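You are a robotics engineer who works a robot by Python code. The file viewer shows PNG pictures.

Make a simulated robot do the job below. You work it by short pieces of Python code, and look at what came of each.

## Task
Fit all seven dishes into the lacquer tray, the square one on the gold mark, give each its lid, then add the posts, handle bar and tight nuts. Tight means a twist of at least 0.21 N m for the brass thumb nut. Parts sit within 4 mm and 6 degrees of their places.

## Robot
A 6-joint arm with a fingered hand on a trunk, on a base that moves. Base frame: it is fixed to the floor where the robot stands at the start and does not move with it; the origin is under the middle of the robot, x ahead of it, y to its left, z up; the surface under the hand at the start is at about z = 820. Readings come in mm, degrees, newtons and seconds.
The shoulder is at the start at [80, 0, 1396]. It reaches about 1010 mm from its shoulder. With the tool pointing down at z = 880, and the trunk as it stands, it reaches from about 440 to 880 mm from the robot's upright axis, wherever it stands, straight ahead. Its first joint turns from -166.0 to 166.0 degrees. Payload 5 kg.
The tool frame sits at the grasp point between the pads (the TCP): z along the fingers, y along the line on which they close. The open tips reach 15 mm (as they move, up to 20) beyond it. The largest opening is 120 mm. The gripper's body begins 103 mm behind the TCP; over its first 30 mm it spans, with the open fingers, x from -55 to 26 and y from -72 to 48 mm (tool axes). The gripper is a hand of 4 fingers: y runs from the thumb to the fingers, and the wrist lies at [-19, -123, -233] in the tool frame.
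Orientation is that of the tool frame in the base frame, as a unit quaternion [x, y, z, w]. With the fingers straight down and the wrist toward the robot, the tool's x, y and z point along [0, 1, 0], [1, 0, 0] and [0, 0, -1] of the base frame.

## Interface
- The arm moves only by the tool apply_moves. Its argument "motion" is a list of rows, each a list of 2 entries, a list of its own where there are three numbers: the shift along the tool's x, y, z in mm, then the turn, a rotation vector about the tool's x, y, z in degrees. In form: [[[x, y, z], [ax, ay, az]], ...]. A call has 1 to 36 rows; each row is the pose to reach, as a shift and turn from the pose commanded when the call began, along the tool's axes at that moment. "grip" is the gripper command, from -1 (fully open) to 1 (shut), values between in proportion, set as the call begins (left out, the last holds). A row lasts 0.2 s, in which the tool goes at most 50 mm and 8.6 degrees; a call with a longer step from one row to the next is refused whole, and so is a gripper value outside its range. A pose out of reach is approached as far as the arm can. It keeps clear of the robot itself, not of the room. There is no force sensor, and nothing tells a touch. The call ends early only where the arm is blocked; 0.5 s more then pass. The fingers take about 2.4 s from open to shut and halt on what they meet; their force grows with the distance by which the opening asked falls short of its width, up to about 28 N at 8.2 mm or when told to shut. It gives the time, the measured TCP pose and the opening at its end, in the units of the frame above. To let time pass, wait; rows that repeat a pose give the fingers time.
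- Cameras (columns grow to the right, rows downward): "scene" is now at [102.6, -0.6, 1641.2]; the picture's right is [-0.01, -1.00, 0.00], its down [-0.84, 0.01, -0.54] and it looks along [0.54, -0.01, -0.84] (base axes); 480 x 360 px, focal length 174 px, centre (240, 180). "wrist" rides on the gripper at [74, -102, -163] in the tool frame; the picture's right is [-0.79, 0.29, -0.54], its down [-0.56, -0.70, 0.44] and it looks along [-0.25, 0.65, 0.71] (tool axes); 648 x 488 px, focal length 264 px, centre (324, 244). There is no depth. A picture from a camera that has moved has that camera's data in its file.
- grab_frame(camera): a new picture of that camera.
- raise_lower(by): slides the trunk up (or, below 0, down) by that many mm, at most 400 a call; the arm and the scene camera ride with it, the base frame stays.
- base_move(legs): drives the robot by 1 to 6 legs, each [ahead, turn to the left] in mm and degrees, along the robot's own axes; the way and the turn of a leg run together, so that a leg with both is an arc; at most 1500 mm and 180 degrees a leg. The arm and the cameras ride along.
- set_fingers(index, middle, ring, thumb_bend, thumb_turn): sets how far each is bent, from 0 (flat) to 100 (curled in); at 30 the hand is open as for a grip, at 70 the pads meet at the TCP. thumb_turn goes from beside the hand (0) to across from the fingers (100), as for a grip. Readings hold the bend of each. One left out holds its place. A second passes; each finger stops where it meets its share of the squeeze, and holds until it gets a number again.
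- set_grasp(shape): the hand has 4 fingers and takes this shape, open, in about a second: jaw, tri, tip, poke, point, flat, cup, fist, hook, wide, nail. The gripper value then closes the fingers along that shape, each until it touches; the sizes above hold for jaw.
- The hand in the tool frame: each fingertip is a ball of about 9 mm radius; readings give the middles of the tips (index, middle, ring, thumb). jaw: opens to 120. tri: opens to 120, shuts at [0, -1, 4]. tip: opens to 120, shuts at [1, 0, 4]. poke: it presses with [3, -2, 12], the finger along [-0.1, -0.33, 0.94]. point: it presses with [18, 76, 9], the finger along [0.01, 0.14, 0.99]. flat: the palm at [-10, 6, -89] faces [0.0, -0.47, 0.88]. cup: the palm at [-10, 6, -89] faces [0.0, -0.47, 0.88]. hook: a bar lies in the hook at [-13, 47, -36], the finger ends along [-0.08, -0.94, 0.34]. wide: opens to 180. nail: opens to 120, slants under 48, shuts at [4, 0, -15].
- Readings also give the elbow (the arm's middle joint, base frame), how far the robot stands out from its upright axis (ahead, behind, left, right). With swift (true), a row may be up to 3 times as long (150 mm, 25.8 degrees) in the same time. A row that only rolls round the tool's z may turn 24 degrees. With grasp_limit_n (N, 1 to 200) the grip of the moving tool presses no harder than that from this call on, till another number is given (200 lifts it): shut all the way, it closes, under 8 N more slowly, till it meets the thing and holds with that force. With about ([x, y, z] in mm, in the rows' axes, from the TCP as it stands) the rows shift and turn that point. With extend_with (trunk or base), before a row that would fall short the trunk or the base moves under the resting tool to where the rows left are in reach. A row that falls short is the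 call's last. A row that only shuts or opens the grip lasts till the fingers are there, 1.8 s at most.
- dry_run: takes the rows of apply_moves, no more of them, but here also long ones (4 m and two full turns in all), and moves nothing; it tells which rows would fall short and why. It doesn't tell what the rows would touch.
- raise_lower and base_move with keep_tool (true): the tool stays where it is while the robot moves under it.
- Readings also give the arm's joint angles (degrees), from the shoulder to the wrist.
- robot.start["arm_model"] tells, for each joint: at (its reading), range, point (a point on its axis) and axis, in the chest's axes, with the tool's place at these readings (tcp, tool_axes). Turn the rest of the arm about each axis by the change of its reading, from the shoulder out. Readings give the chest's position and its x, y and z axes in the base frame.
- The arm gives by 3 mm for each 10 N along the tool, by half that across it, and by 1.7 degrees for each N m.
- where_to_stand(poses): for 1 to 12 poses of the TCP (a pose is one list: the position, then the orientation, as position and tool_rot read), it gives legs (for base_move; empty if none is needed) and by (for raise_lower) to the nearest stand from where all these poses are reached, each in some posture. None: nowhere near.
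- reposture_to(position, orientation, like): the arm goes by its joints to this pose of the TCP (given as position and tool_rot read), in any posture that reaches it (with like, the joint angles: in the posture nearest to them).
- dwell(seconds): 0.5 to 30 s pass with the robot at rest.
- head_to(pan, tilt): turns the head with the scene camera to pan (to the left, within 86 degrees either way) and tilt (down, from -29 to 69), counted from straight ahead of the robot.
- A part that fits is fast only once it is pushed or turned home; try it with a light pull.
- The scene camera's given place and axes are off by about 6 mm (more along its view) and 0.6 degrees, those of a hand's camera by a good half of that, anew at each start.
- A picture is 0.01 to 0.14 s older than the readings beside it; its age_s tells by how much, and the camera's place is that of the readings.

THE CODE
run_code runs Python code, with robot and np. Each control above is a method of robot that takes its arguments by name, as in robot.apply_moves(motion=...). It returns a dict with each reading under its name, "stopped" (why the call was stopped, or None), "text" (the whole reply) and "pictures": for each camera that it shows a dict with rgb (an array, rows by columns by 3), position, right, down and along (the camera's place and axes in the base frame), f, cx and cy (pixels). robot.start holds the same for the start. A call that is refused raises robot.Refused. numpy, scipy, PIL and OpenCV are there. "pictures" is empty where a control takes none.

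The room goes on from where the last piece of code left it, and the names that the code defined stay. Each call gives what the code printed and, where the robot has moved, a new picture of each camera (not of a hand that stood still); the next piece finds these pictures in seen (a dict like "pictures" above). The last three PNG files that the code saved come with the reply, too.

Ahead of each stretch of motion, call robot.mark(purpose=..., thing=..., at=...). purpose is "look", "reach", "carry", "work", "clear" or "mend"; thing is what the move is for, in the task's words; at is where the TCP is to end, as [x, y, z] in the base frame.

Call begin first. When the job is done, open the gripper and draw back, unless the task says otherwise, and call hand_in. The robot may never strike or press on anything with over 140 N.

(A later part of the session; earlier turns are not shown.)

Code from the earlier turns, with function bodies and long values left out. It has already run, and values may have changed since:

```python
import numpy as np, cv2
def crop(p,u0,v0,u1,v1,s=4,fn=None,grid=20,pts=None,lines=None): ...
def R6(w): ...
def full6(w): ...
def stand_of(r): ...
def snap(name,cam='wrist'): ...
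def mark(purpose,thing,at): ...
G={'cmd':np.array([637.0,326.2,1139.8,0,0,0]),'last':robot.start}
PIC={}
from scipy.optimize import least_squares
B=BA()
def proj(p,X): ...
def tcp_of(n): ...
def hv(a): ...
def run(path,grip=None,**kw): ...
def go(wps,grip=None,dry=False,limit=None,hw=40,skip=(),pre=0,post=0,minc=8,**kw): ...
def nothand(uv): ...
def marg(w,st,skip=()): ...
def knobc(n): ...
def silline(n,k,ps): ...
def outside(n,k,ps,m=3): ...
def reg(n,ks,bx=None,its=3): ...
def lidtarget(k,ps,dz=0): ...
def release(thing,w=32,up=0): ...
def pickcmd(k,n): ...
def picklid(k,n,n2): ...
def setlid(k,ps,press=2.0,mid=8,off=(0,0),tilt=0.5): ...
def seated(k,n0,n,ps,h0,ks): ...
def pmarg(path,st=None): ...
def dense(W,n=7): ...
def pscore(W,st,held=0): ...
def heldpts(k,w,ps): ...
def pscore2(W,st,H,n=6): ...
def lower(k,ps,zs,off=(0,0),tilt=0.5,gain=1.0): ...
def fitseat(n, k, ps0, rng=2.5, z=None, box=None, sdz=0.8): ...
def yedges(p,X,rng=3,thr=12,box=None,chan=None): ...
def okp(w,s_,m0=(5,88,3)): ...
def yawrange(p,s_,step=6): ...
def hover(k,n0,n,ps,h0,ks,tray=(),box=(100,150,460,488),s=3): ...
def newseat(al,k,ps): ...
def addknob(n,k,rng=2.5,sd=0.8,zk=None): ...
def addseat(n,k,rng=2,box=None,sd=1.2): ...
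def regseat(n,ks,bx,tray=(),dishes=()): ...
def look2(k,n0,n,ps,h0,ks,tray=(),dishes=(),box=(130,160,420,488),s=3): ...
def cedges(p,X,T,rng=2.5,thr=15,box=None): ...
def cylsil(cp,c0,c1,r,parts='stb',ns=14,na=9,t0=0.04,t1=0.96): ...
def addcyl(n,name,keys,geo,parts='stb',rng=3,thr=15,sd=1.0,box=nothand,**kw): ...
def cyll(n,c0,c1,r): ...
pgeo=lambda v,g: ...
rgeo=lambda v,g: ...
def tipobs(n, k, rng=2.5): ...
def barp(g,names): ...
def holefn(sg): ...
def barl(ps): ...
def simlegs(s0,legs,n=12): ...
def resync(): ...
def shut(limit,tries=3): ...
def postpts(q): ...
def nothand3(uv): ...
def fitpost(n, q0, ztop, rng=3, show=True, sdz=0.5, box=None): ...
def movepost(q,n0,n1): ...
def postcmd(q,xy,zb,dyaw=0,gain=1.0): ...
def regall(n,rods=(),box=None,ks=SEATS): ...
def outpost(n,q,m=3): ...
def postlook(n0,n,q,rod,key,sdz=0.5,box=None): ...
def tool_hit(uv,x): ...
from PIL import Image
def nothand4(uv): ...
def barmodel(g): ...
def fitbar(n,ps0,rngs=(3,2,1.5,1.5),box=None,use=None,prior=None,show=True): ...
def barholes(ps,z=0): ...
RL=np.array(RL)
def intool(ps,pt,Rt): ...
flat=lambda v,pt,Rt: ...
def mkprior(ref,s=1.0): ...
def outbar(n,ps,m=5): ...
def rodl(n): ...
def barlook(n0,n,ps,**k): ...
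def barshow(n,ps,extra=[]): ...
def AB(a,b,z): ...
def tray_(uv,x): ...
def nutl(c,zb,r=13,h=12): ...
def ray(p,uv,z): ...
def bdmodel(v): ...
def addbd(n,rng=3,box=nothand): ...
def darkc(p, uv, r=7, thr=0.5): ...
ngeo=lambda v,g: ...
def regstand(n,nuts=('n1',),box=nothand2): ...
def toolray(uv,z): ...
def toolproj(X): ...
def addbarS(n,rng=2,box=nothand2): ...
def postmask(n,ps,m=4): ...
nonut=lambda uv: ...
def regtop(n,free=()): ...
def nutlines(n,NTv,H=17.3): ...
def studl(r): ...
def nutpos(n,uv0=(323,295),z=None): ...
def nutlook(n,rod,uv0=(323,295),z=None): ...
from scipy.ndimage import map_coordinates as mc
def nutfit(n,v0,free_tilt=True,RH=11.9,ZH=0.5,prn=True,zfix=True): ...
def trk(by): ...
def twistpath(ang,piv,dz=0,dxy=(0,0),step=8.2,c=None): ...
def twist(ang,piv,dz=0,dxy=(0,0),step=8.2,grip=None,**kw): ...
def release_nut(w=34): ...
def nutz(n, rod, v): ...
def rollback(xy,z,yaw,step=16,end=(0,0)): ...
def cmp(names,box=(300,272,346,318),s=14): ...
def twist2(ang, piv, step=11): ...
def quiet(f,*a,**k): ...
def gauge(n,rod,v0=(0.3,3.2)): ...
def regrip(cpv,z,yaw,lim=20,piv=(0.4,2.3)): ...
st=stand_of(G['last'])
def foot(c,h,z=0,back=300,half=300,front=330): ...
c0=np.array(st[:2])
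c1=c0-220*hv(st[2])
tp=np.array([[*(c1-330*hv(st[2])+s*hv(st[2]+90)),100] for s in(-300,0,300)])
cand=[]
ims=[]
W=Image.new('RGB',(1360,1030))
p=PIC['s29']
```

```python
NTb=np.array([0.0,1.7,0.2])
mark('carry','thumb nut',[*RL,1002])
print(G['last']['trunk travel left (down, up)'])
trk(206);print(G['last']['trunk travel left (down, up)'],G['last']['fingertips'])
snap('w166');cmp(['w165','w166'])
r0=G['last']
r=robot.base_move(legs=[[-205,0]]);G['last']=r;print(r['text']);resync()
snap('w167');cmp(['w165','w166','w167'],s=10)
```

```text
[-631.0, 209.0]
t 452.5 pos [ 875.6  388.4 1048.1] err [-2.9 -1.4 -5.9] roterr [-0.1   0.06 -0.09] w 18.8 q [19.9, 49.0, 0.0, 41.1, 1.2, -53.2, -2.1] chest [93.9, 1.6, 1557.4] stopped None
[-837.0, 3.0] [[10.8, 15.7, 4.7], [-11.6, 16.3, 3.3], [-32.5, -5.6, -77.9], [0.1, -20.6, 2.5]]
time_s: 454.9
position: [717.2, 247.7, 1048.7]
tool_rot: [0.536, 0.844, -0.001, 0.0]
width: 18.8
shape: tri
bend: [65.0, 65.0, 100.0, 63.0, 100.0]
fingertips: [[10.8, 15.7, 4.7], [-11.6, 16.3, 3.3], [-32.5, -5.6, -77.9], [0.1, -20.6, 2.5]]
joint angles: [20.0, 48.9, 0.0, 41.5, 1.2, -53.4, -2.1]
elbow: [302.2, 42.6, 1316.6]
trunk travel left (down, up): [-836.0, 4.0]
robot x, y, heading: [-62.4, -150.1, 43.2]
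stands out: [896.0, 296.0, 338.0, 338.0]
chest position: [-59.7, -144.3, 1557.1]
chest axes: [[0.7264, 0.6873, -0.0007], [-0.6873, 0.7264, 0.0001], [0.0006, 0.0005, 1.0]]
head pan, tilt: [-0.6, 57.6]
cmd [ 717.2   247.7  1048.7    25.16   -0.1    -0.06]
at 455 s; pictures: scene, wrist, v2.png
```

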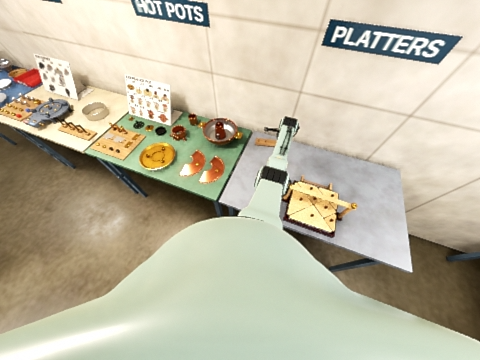

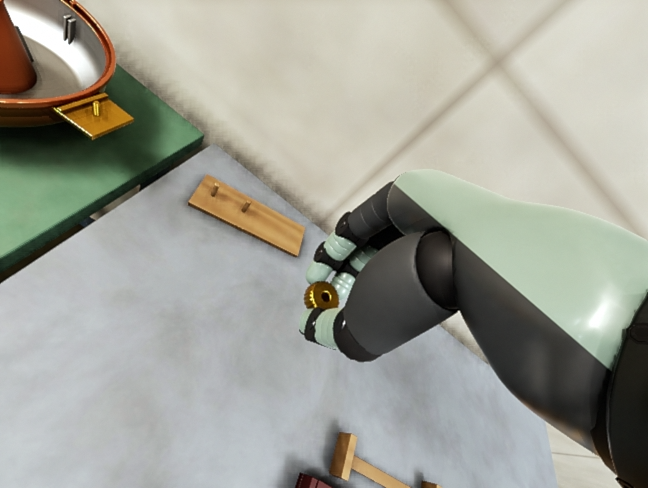

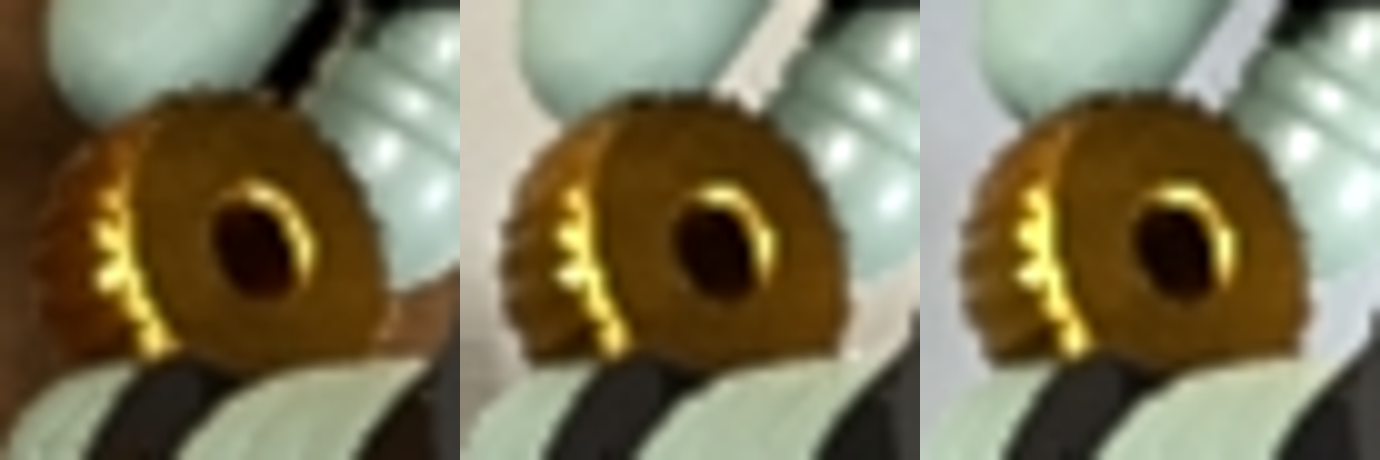

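```python
G['cmd'][4:]=0
st=stand_of(G['last']);print(st,yawrange([*RL,1022],st,3))
for cz in(1557,1540):
    s_=list(st);s_[3]=cz;print(cz,yawrange([*RL,1001],s_,3),yawrange([*RL,995],s_,3))
RLs=np.array([558.1,36.0]);YS=124
wh=full6([0,0,1024,YS]);wh[:2]=RLs-(R6(wh)@[0.3,2.0,0])[:2]
wa=wh.copy();wa[:2]+=35*(G['cmd'][:2]-wh[:2])/np.linalg.norm(G['cmd'][:2]-wh[:2]);wa[2]=1040;wa[3]=YS-12
path=go([wa,wh],dry=True,blend=25);print(path.round(0));print(marg(wh,st))
```

```text
(-59.7, -144.3, np.float64(43.415721862527214), 1557.1) (237, -86, 151)
1557 (237, -95, 142) (240, -101, 139)
1540 (237, -89, 148) (237, -92, 145)
rows 16 ik err 0.0 qmin [  20.   40.    0.   44.    3. -110. -115.] qmax [ 40.  48.   0.  57.  37. -55.  -5.] maxstep 10.1
clear {'rodL': (9, 'fing', 15), 'postL': (30, 'fing', 15), 'barL': (12, 'fing', 15)} every row is in reach
[[ 714.  244. 1049.   27.    0.    0.]
 [ 708.  235. 1048.   31.    0.    0.]
 [ 697.  221. 1047.   38.    0.    0.]
 [ 686.  205. 1047.   45.    0.    0.]
 [ 674.  189. 1046.   53.    0.    0.]
 [ 662.  173. 1045.   60.    0.    0.]
 [ 650.  157. 1044.   68.    0.    0.]
 [ 639.  141. 1044.   75.    0.    0.]
 [ 627.  126. 1043.   82.    0.    0.]
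 [ 615.  110. 1042.   90.    0.    0.]
 [ 603.   94. 1041.   97.    0.    0.]
 [ 592.   78. 1041.  105.    0.    0.]
 [ 580.   62. 1039.  112.    0.    0.]
 [ 569.   47. 1031.  119.    0.    0.]
 [ 562.   38. 1026.  122.    0.    0.]
 [ 559.   35. 1024.  124.    0.    0.]]
{'over': np.float64(-38.05957546384252), 'el': np.float64(-211.9932129708168), 'jm': np.float64(5.496189944876107), 'arm': 99, 'ez': np.float64(1285.6846713098514), 'q': array([  40.49789859,   42.97002214,    0.        ,   48.70623997,   33.14559617, -109.50381006, -114.75119564])}
at 455 s; pictures: scene, wrist
```

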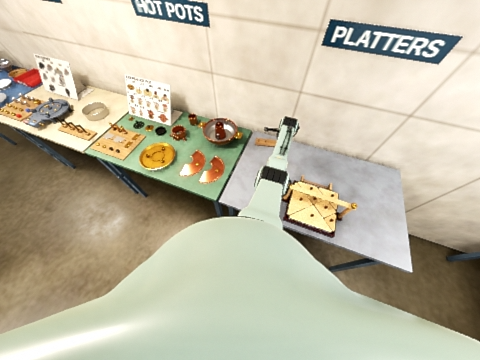

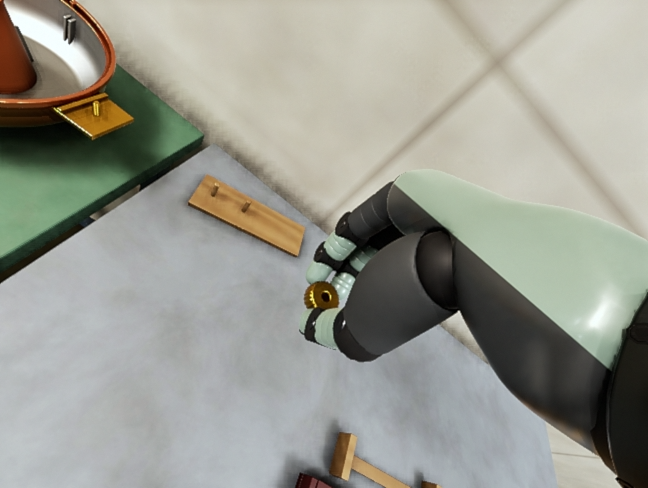

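```python
YS=136
wh=full6([0,0,1024,YS]);wh[:2]=RLs-(R6(wh)@[0.3,2.0,0])[:2]
wa=wh.copy();wa[:2]+=35*(G['cmd'][:2]-wh[:2])/np.linalg.norm(G['cmd'][:2]-wh[:2]);wa[2]=1040;wa[3]=YS-12
go([wa,wh],blend=25,minc=5)
t,top,bot=nutlook('w168',RLs);v=nutfit('w168',[t[0],t[1],0.2,0,0])
crop(B.cam('w168'),0,0,648,488,2,'v2.png',lines=barl(B.V['barS'])+rodl('w168'))
```

```text
rows 17 ik err 0.0 qmin [  20.   42.    0.   39.    3. -111. -127.] qmax [ 39.  48.   0.  53.  37. -54.  -5.] maxstep 10.4
clear {'rodL': (9, 'fing', 16), 'postL': (30, 'fing', 16), 'barL': (12, 'fing', 16)} every row is in reach
t 459.1 pos [ 560.5   33.9 1024.5] err [ 0.8 -0.9  0.5] roterr [ 0.02  0.26 -0.1 ] w 18.9 q [38.9, 48.5, 0.0, 37.9, 28.9, -110.5, -126.9] chest [-60.5, -144.9, 1557.7] stopped None
{'w168:kSLa': (23, 0.41), 'w168:Ss1': (5, 0.29), 'w168:SLa': (21, 0.41), 'w168:SLb': (71, 0.5), 'w168:SP': (7, 0.17), 'w168:barS': (20, 0.98)}
noise [-0.92 -0.95  0.85 -0.25  0.13 -0.28] tcp [ 560.7   34.  1023.5] err [ 0.9 -0.8 -0.5]
nut in tool [0.18 0.56 0.29] top [ 560.1   34.3 1023.2] bottom [ 560.2   34.3 1005.9] tool z [ 0.0018  0.0027 -1.    ]
off [ 2.1 -1.7] [[10.8, 15.7, 4.7], [-11.3, 15.0, 4.1], [-32.5, -5.6, -77.9], [0.1, -20.6, 2.5]]
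w168 [ 0.25  0.05  0.14 -6.6  -3.98] sd [0.14 0.28 0.21 1.91 1.45] {'ridge': (12, 0.4, 1.68), 'far': (16, -0.19, 1.36), 'bot': (7, -1.61, 0.47)}
at 459 s; pictures: scene, wrist, v.png, v2.png
```

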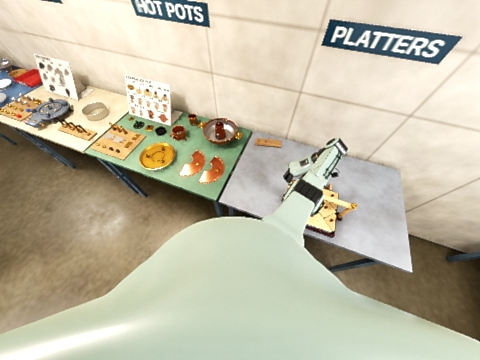

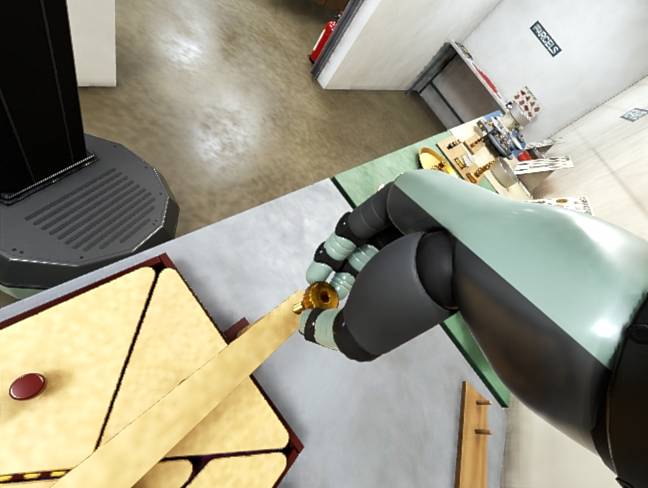

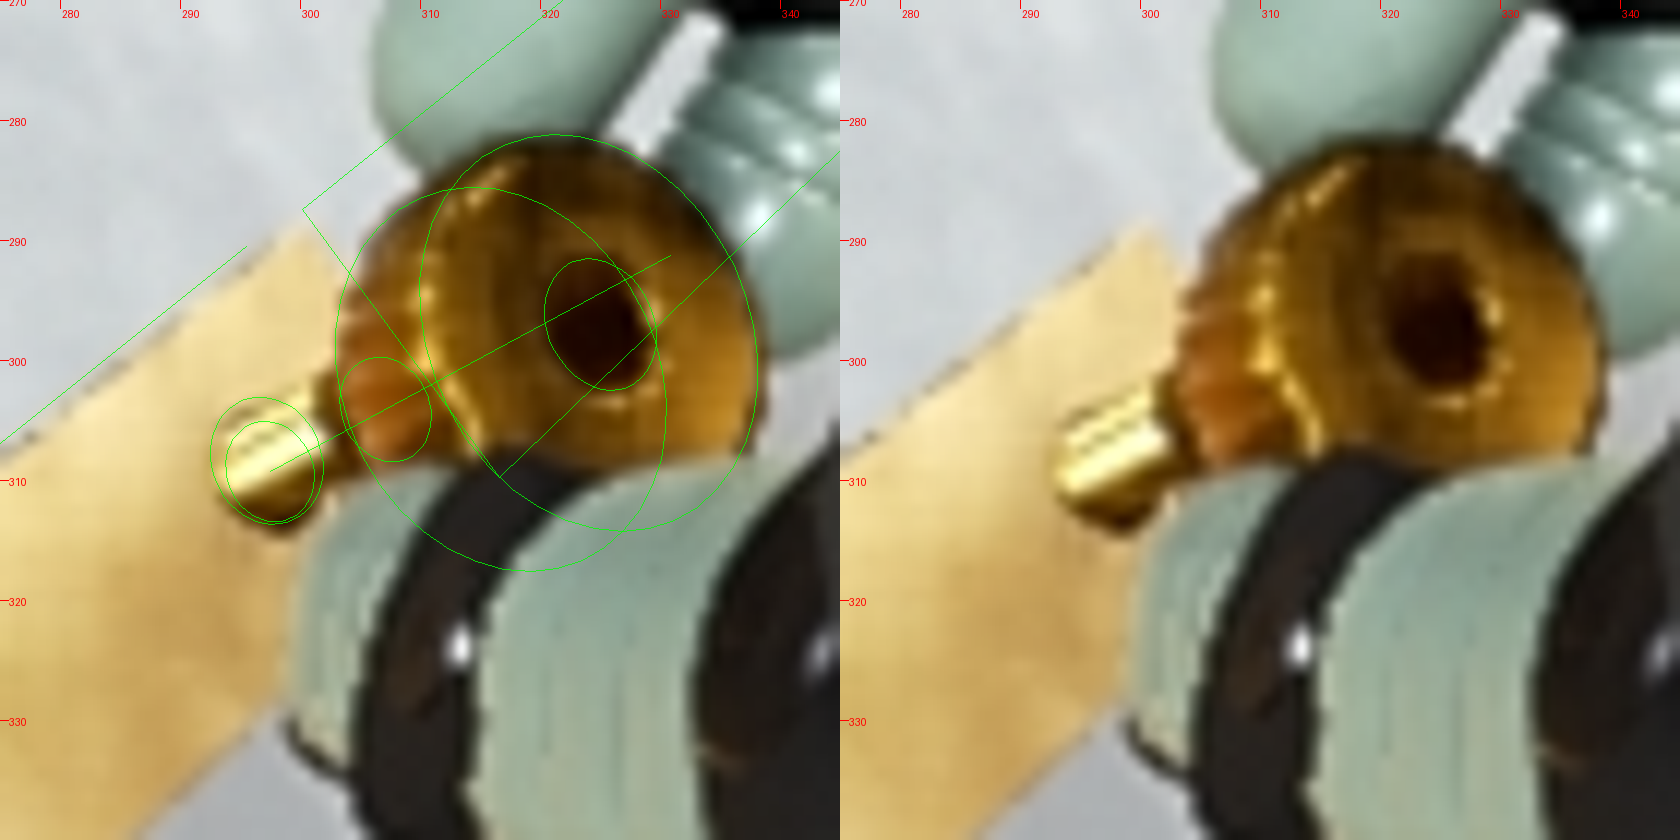

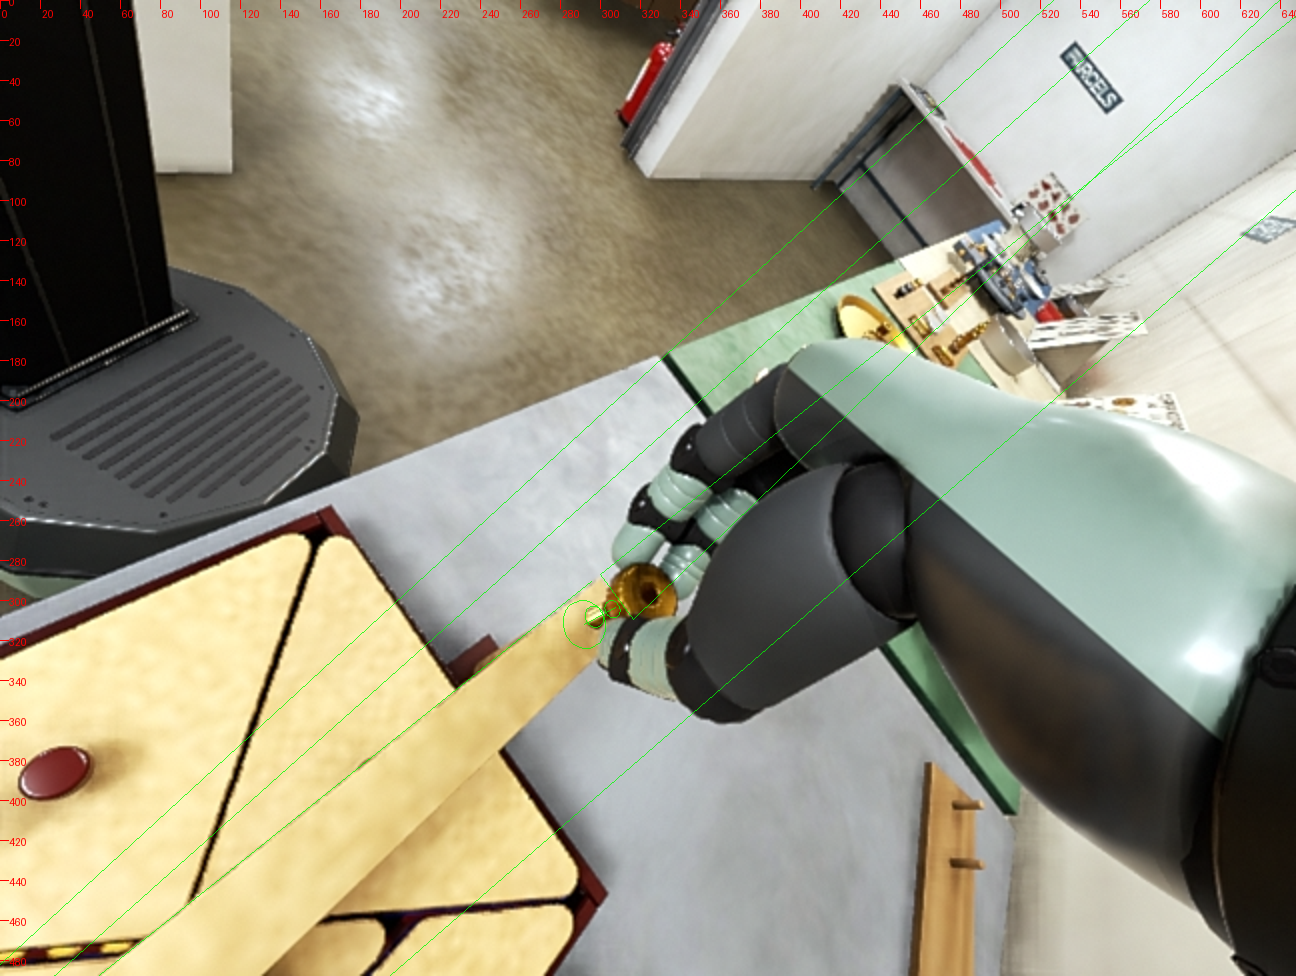

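```python
def nutsil(n,v0,prn=True):
    I=PIC[n]['rgb'].astype(float);v=np.array(v0[:2],float);z0=v0[2]
    pts=lambda v,r,z,A:np.array([toolproj([v[0]+r*np.cos(a),v[1]+r*np.sin(a),z0+z]) for a in np.radians(A)])
    for it in range(3):
        O=[]
        for k,r,z,A in[('far',13,1.2,np.arange(45,206,6.)),('bot',13,10.5,np.arange(-35,30,6.))]:
            uv=pts(v,r,z,A);tt=pts(v,r,z,A+1)-uv;tt/=np.linalg.norm(tt,axis=1)[:,None];nn=np.c_[tt[:,1],-tt[:,0]];s=np.arange(-2.2,2.21,0.1)
            for a,u,n_,t_ in zip(A,uv,nn,tt):
                pr=np.array([np.mean([mc(I[...,ch],[u[1]+s*n_[1]+j*t_[1]-0.5,u[0]+s*n_[0]+j*t_[0]-0.5],order=3) for j in(-0.7,0,0.7)],0) for ch in range(3)])
                g=np.r_[0,0,0,np.abs(pr[2,6:]-pr[2,:-6]),0,0,0];i=np.argmax(g)
                if 4<i<len(s)-5 and g[i]>10: O.append((k,r,z,a,u+s[i]*n_,n_))
        f=least_squares(lambda x:np.array([((pts(x[:2],r+x[2],z,[a])[0]-u)@n_)/0.3 for k,r,z,a,u,n_ in O]+[x[2]/0.3]),np.r_[v,0],loss='soft_l1');v=f.x[:2]
    if prn: print(n,f.x.round(2),len(O),np.std(f.fun).round(2))
    return np.r_[v,z0]
for n in('w127','w128','w129','w130','w132','w165','w166','w167','w168'): v=nutsil(n,[0.5,1.5,0.25])
pt,Rt=tcp_of('w168');p=B.cam('w168');bot=pt+Rt@(v+[0,0,17.3]);foot_=ray(p,(297.6,309.8),977.9);print(bot,foot_,bot[:2]-foot_[:2]);cmp(['w165','w167','w168'],s=10)
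```

```text
w127 [ 1.06  1.85 -0.02] 27 1.15
w128 [1.76 1.88 0.37] 37 0.91
w129 [1.15 1.94 0.35] 32 1.34
w130 [0.57 2.3  0.32] 31 1.43
w132 [0.51 2.52 0.31] 30 1.44
w165 [-0.51  1.96 -0.34] 27 1.22
w166 [-0.38  1.14  0.34] 37 1.32
w167 [-0.33  1.17  0.32] 37 1.24
w168 [-0.29  0.49  0.65] 36 0.97
[ 560.55736359   34.61877892 1005.91335501] [558.61961545  35.5816658  977.9       ] [ 1.93774814 -0.96288688]
at 459 s; pictures: v2.png
```

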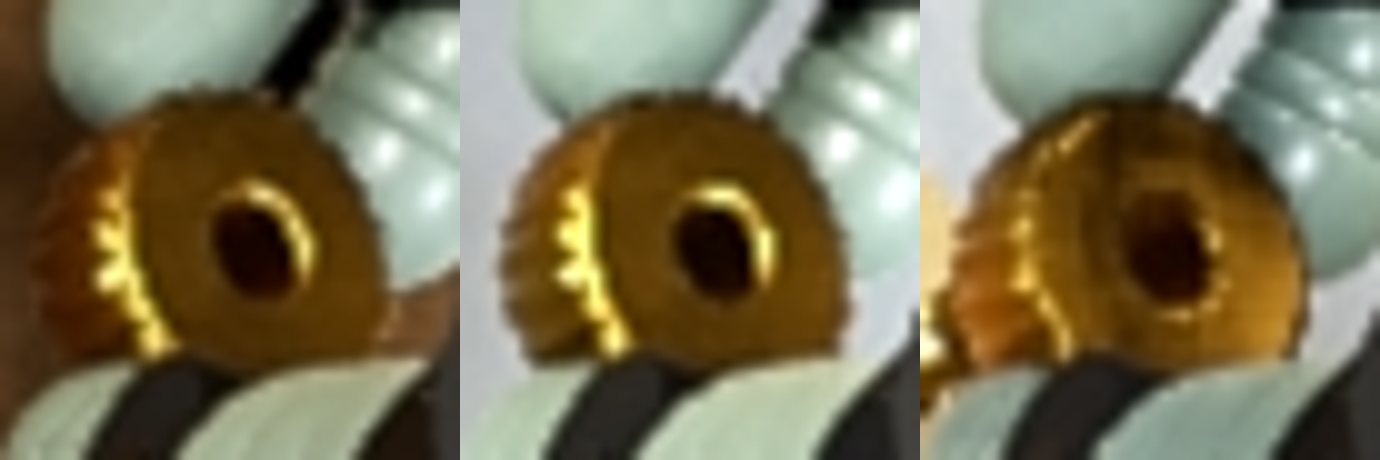

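```python
w=G['cmd'].copy();w[:3]+=[-1.7,0.5,-7.2]
run(np.array([G['cmd']*0.35+w*0.65,w]))
t,top,bot=nutlook('w169',RLs);v=nutsil('w169',[0,1,0.25]);nutfit('w169',[0,1,0.25,0,0])
pt,Rt=tcp_of('w169');print(pt+Rt@(v+[0,0,17.3]));cmp(['w167','w168','w169'],s=10)
```

```text
t 459.7 pos [ 560.    34.9 1018. ] err [ 2.  -0.4  1.2] roterr [ 0.02  0.26 -0.1 ] w 18.9 q [38.8, 48.6, 0.0, 36.7, 28.7, -109.4, -127.3] chest [-60.3, -144.8, 1557.7] stopped None
{'w169:kSLa': (21, 0.54), 'w169:SLa': (19, 0.37), 'w169:SLb': (71, 0.49), 'w169:SP': (7, 0.14), 'w169:barS': (22, 0.9)}
noise [-1.31 -0.34  0.89 -0.27  0.04 -0.17] tcp [ 559.6   35.4 1017. ] err [1.6 0.1 0.2]
nut in tool [0.19 0.62 0.29] top [ 559.    35.7 1016.7] bottom [559.1  35.8 999.4] tool z [ 0.0018  0.0014 -1.    ]
off [ 1.  -0.2] [[10.8, 15.7, 4.7], [-11.3, 15.0, 4.1], [-32.5, -5.6, -77.9], [0.1, -20.6, 2.5]]
w169 [-0.26  0.52  0.63] 36 0.87
w169 [ 0.26  0.08  0.18 -6.78 -3.72] sd [0.13 0.27 0.22 1.81 1.38] {'ridge': (12, 0.45, 1.74), 'far': (16, -0.25, 1.22), 'bot': (8, -1.47, 0.4)}
[559.44899864  36.00544029 999.43529382]
at 460 s; pictures: scene, wrist, v.png, v2.png
```

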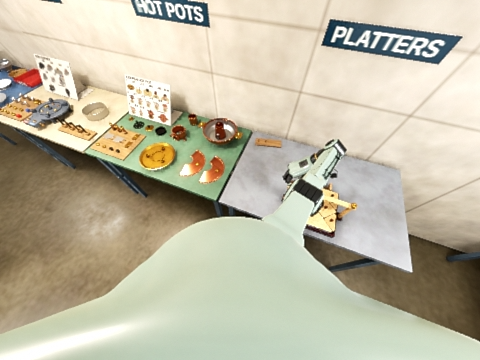

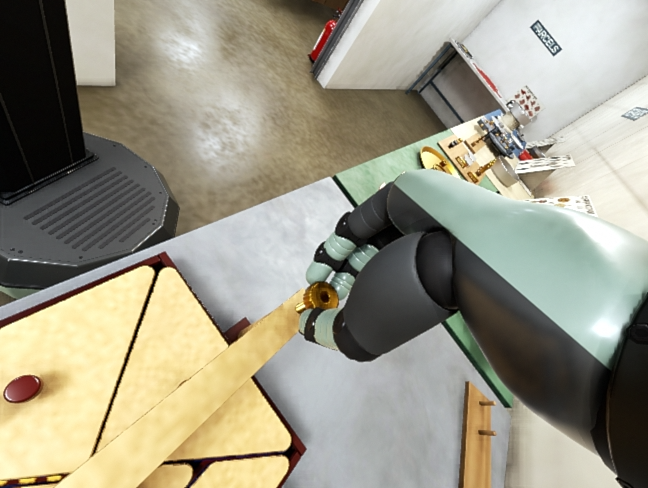

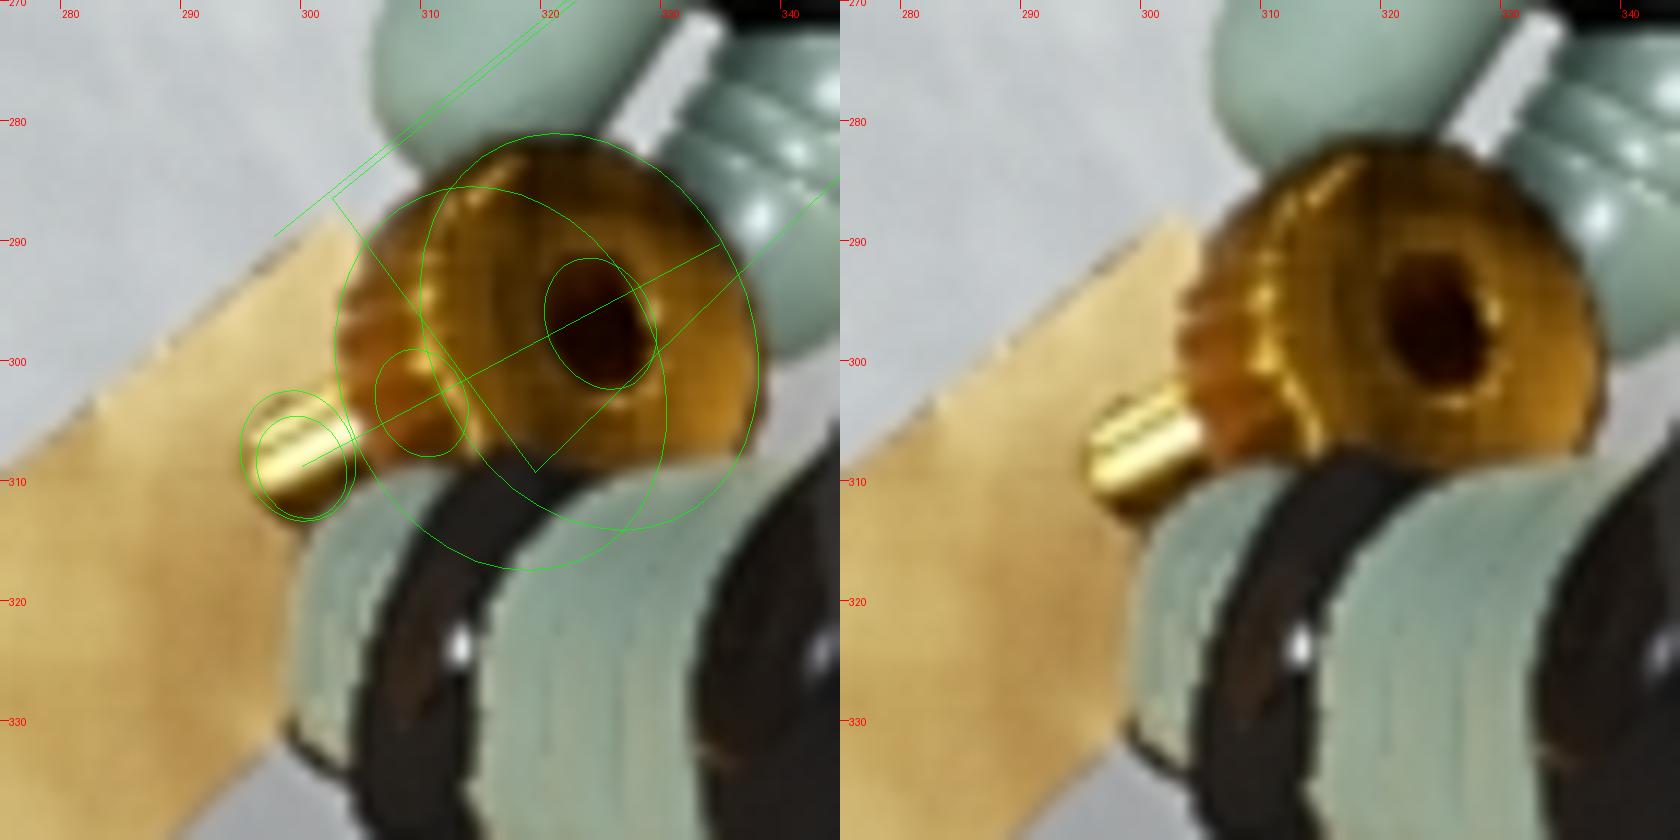

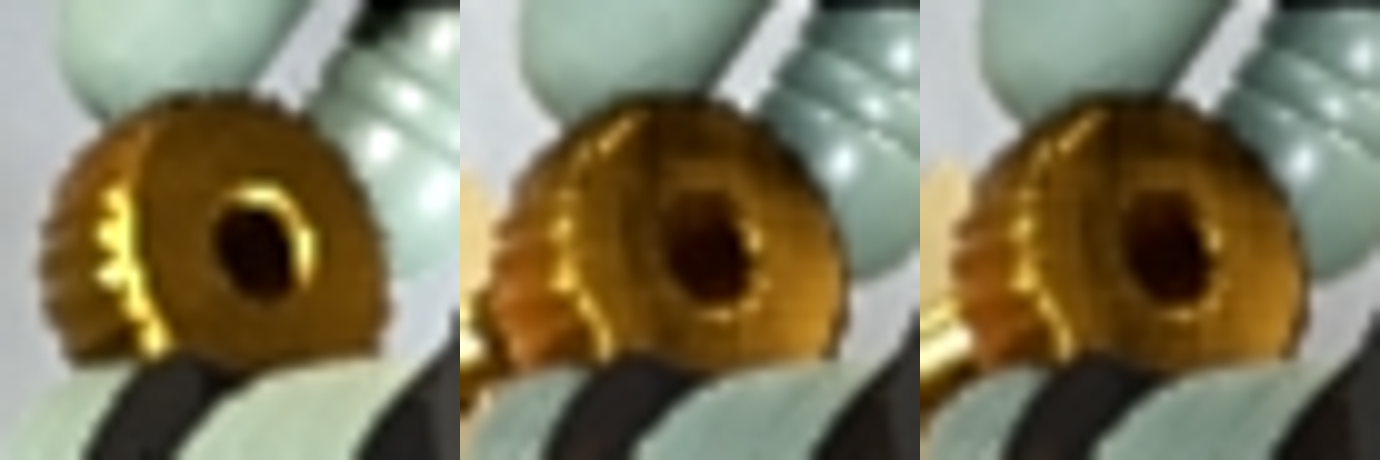

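```python
w=G['cmd'].copy();w[:3]+=[-1.1,-0.2,-3.0]
run(np.array([w]))
t,top,bot=nutlook('w170',RLs);v=nutsil('w170',[0,1,0.25])
pt,Rt=tcp_of('w170');print(pt+Rt@(v+[0,0,17.3]))
```

```text
t 460.2 pos [ 557.6   34.7 1015.1] err [ 0.7 -0.4  1.3] roterr [ 0.02  0.26 -0.1 ] w 18.9 q [38.8, 48.4, 0.0, 36.5, 28.7, -109.1, -127.5] chest [-60.5, -144.8, 1557.7] stopped None
{'w170:kSLa': (17, 0.47), 'w170:SLa': (19, 0.5), 'w170:SLb': (72, 0.48), 'w170:SP': (6, 0.25), 'w170:barS': (20, 0.84)}
noise [-0.56 -1.13  0.66 -0.12  0.15 -0.14] tcp [ 558.3   35.4 1013.3] err [ 1.4  0.2 -0.5]
nut in tool [0.26 0.68 0.29] top [ 557.7   35.7 1013. ] bottom [557.7  35.7 995.7] tool z [-0.0004  0.003  -1.    ]
off [-0.4 -0.3] [[10.8, 15.7, 4.7], [-11.3, 15.0, 4.1], [-32.5, -5.6, -77.9], [0.1, -20.6, 2.5]]
w170 [-0.27  0.62  0.56] 36 0.76
[558.06267395  36.05566505 995.71119746]
at 460 s; pictures: scene, wrist, v.png
```

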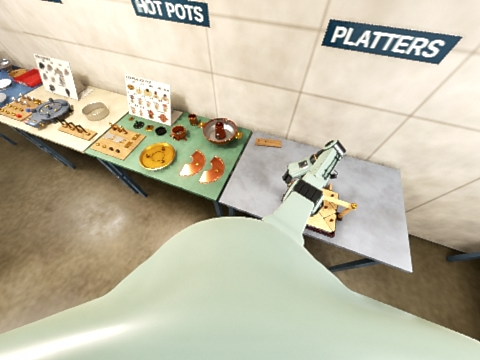

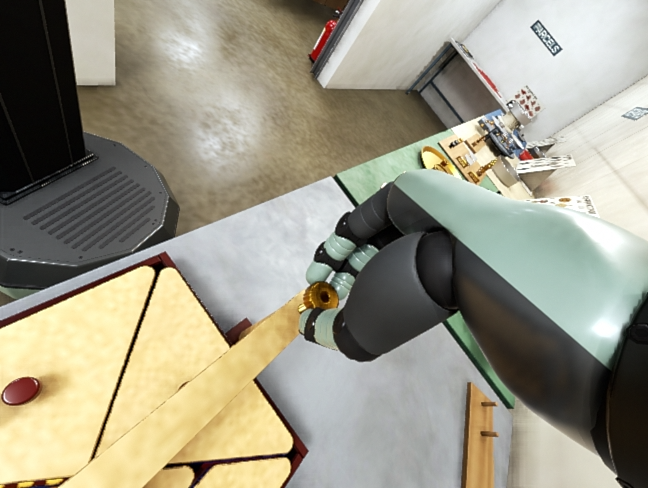

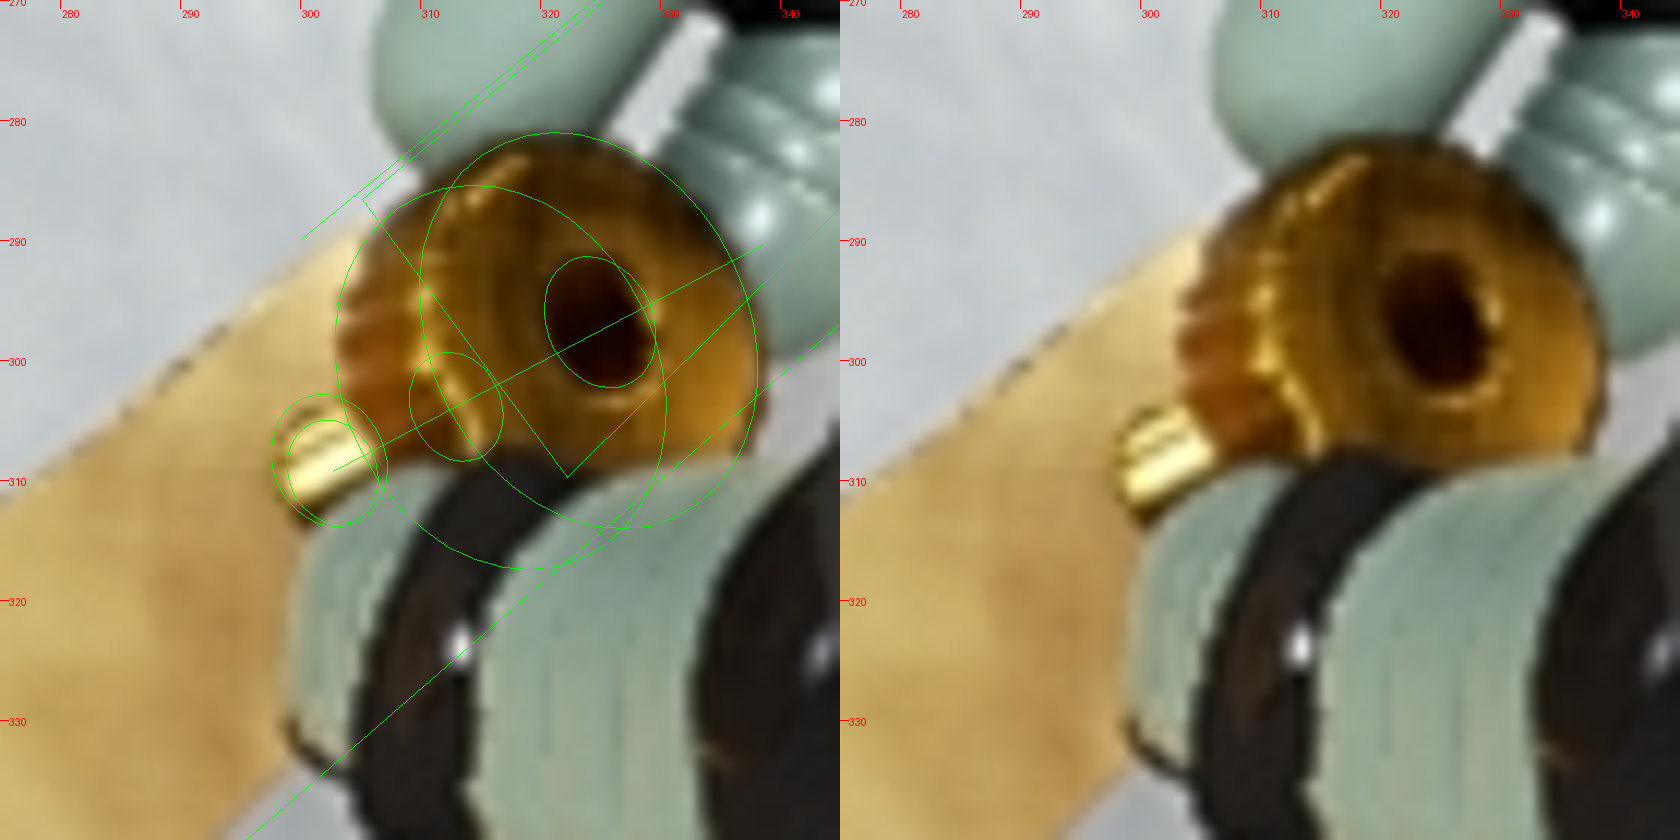

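```python
trk(-6)
t,top,bot=nutlook('w171',RLs);v=nutsil('w171',[0,1,0.25]);X=nutz('w171',RLs,v)
```

```text
t 461.1 pos [ 558.9   35.4 1007.9] err [2.  0.3 1. ] roterr [ 0.02  0.26 -0.1 ] w 18.9 q [38.8, 48.5, 0.0, 36.3, 28.7, -109.0, -127.6] chest [-60.9, -145.3, 1550.8] stopped None
{'w171:kSLa': (15, 0.5), 'w171:SLa': (19, 0.57), 'w171:SLb': (72, 0.51), 'w171:SP': (6, 0.22), 'w171:barS': (22, 1.15)}
noise [-0.7  -0.72  0.51 -0.22  0.08 -0.18] tcp [ 558.7   35.3 1007.6] err [ 1.7  0.2 -0.2]
nut in tool [0.28 0.69 0.29] top [ 558.    35.6 1007.3] bottom [558.   35.7 990. ] tool z [ 0.0006  0.003  -1.    ]
off [-0.1 -0.3] [[10.8, 15.7, 4.7], [-11.3, 15.0, 4.1], [-32.5, -5.6, -77.9], [1.2, -21.1, 2.7]]
w171 [-0.27  0.66  0.52] 36 0.85
nut top z 1007.3  side miss -0.3 in tool [-0.3  0.7  0.3]
at 461 s; pictures: scene, wrist, v.png
```

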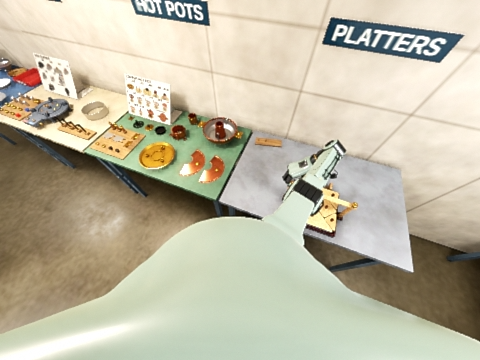

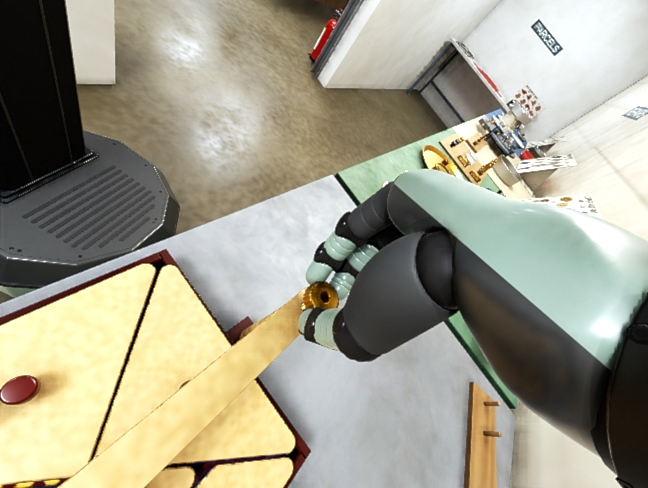

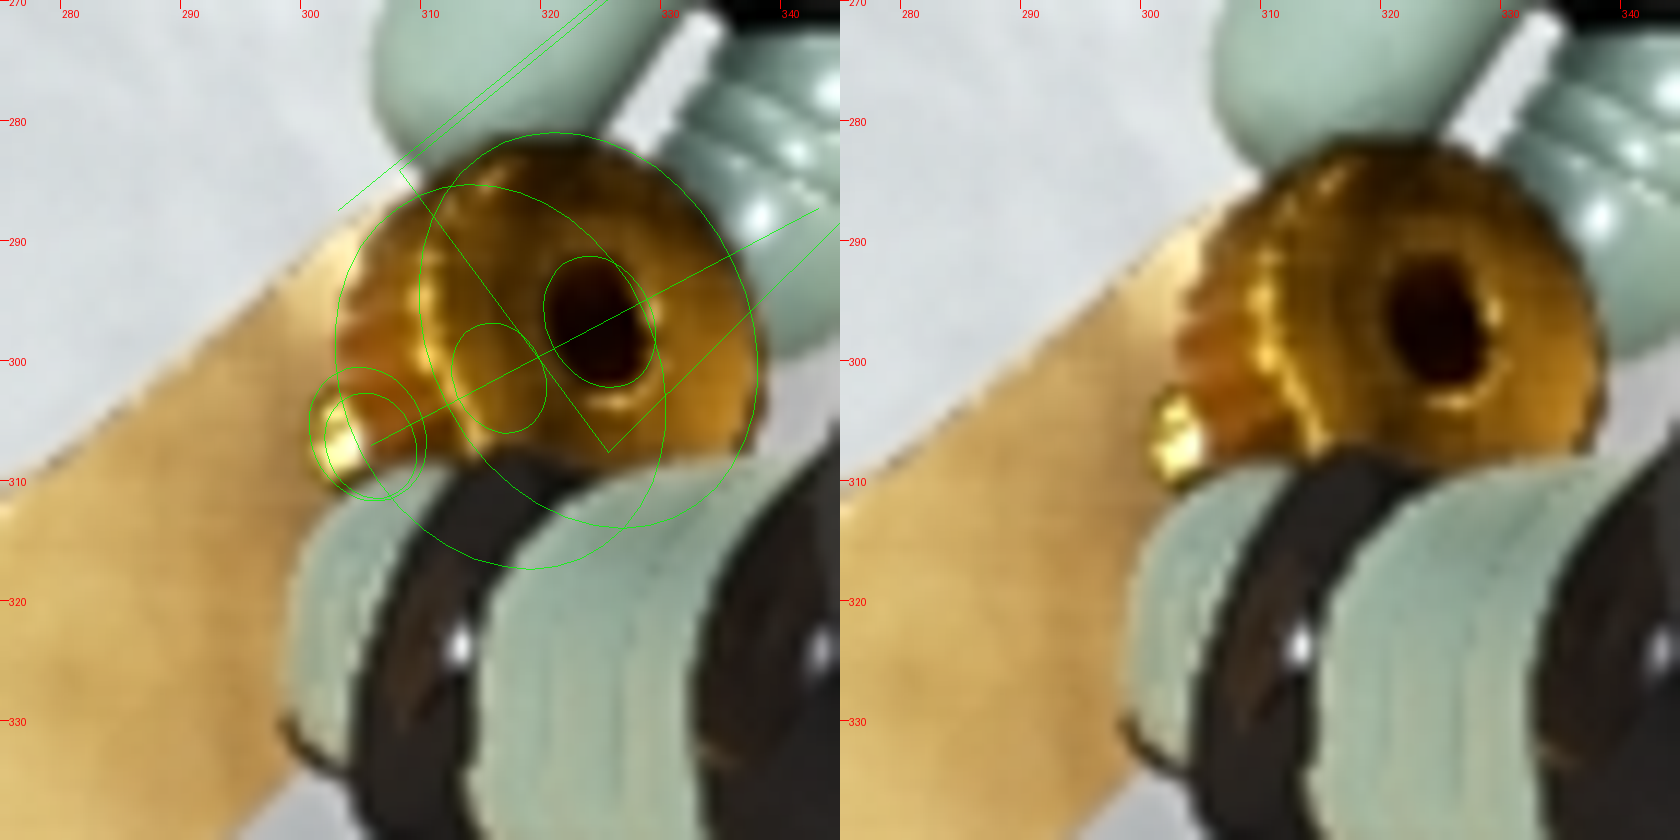

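```python
trk(-8)
t,top,bot=nutlook('w172',RLs);v=nutsil('w172',[0,1,0.25]);X=nutz('w172',RLs,v)
```

```text
t 461.7 pos [557.7  35.6 999.4] err [0.8 0.5 1. ] roterr [ 0.02  0.26 -0.1 ] w 18.9 q [38.8, 48.2, 0.0, 37.0, 28.7, -109.4, -127.3] chest [-59.6, -143.9, 1541.4] stopped None
{'w172:kSLa': (12, 0.54), 'w172:SLa': (18, 0.58), 'w172:SLb': (71, 0.46), 'w172:SP': (5, 0.26), 'w172:barS': (20, 0.83)}
noise [-0.69 -0.54  0.17 -0.26  0.05 -0.23] tcp [558.2  35.6 999.1] err [ 1.3  0.5 -0.7]
nut in tool [0.35 1.12 0.29] top [557.1  36.2 998.8] bottom [557.2  36.2 981.5] tool z [ 0.0015  0.0013 -1.    ]
off [-0.9  0.2] [[10.8, 15.7, 4.7], [-11.3, 15.0, 4.1], [-32.5, -5.6, -77.9], [-0.1, -21.4, 2.9]]
w172 [-0.12  0.82  0.57] 35 1.02
nut top z 999.3  side miss 0.3 in tool [ 0.1  0.5 -0.2]
at 462 s; pictures: scene, wrist, v.png
```

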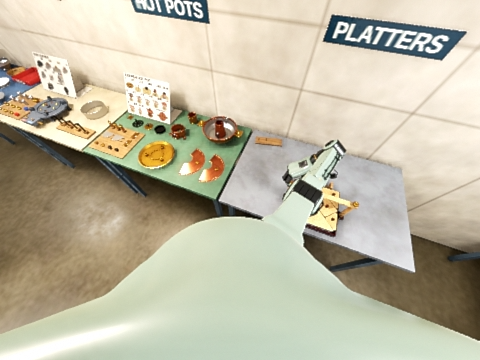

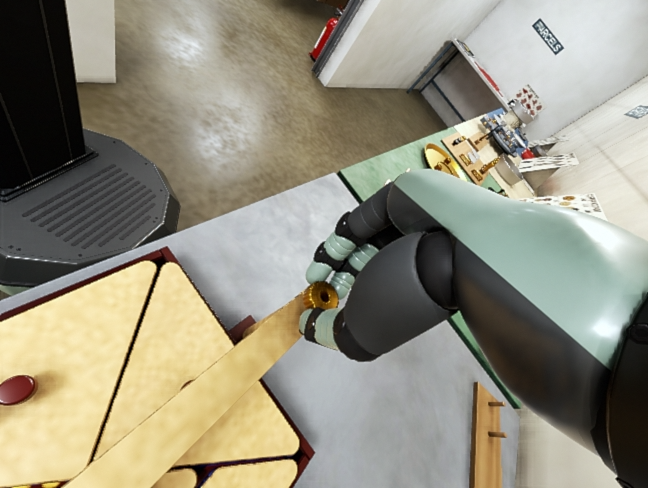

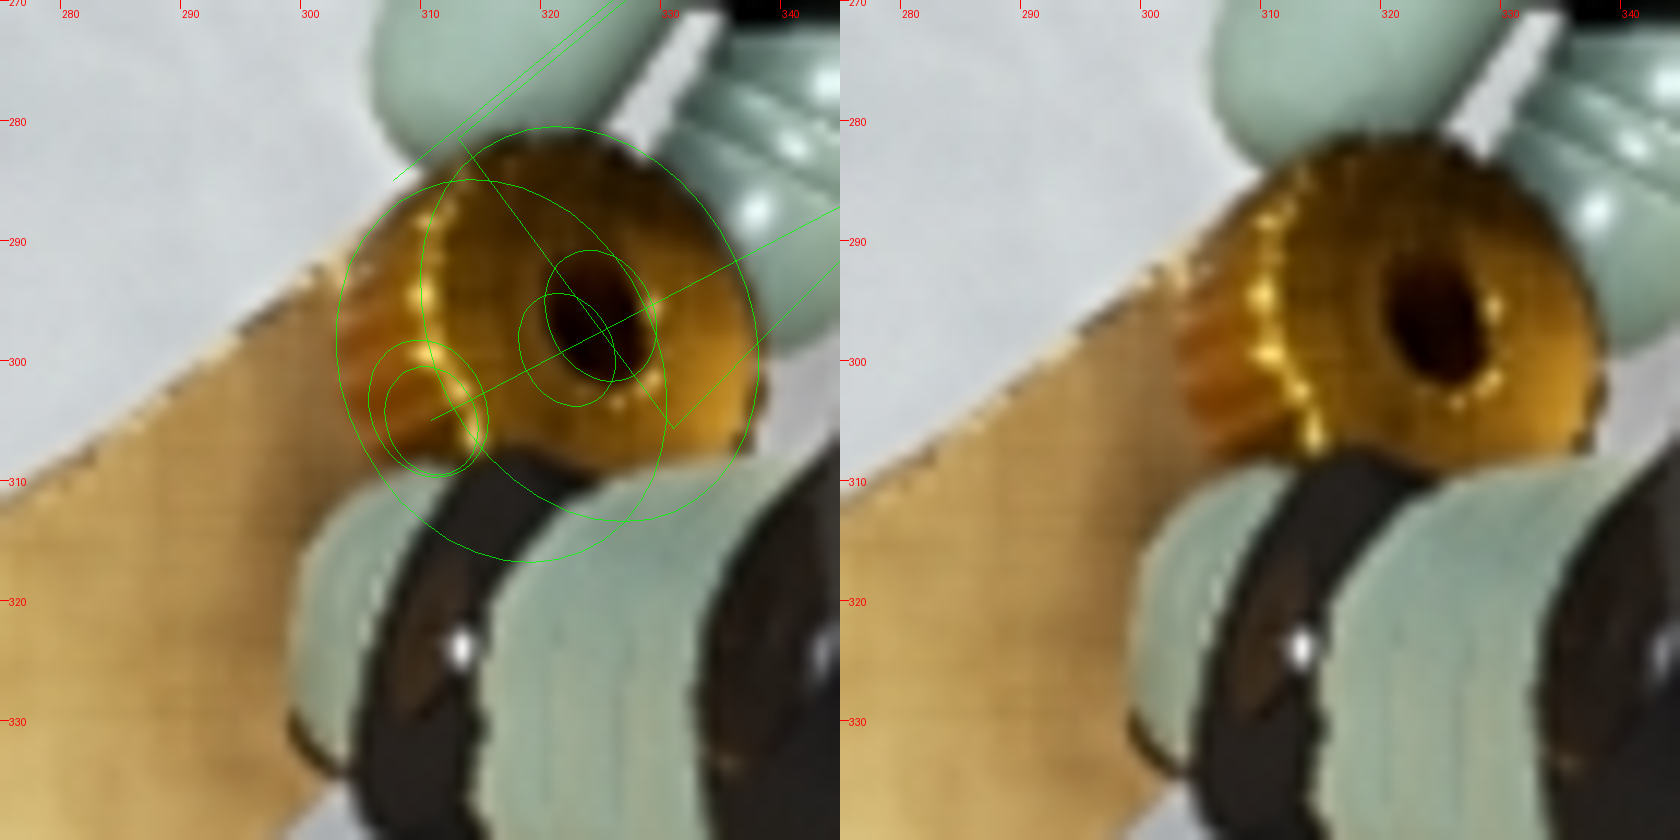

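```python
trk(-2.5)
t,top,bot=nutlook('w173',RLs);v=nutsil('w173',[0,1,0.25]);X=nutz('w173',RLs,v)
```

```text
t 462.2 pos [557.6  35.5 999. ] err [ 0.7  0.4 -1.4] roterr [ 0.02  0.26 -0.1 ] w 19.0 q [38.8, 48.4, 0.0, 36.5, 28.7, -109.1, -127.5] chest [-61.4, -144.2, 1542.0] stopped None
{'w173:kSLa': (12, 0.53), 'w173:SLa': (18, 0.56), 'w173:SLb': (71, 0.5), 'w173:SP': (5, 0.21), 'w173:barS': (18, 1.1)}
noise [-0.74 -0.42  0.39 -0.26  0.03 -0.24] tcp [558.   35.6 998.5] err [1.1 0.5 1.2]
nut in tool [0.01 1.22 0.29] top [557.2  36.5 998.2] bottom [557.2  36.5 980.9] tool z [ 0.0026  0.0021 -1.    ]
off [-0.9  0.5] [[10.8, 15.7, 4.7], [-11.3, 15.0, 4.1], [-32.5, -5.6, -77.9], [-0.1, -21.4, 2.9]]
w173 [-0.33  1.29  0.47] 34 1.42
nut top z 999.3  side miss 0.6 in tool [ 0.2  0.6 -0.9]
at 462 s; pictures: scene, wrist, v.png
```

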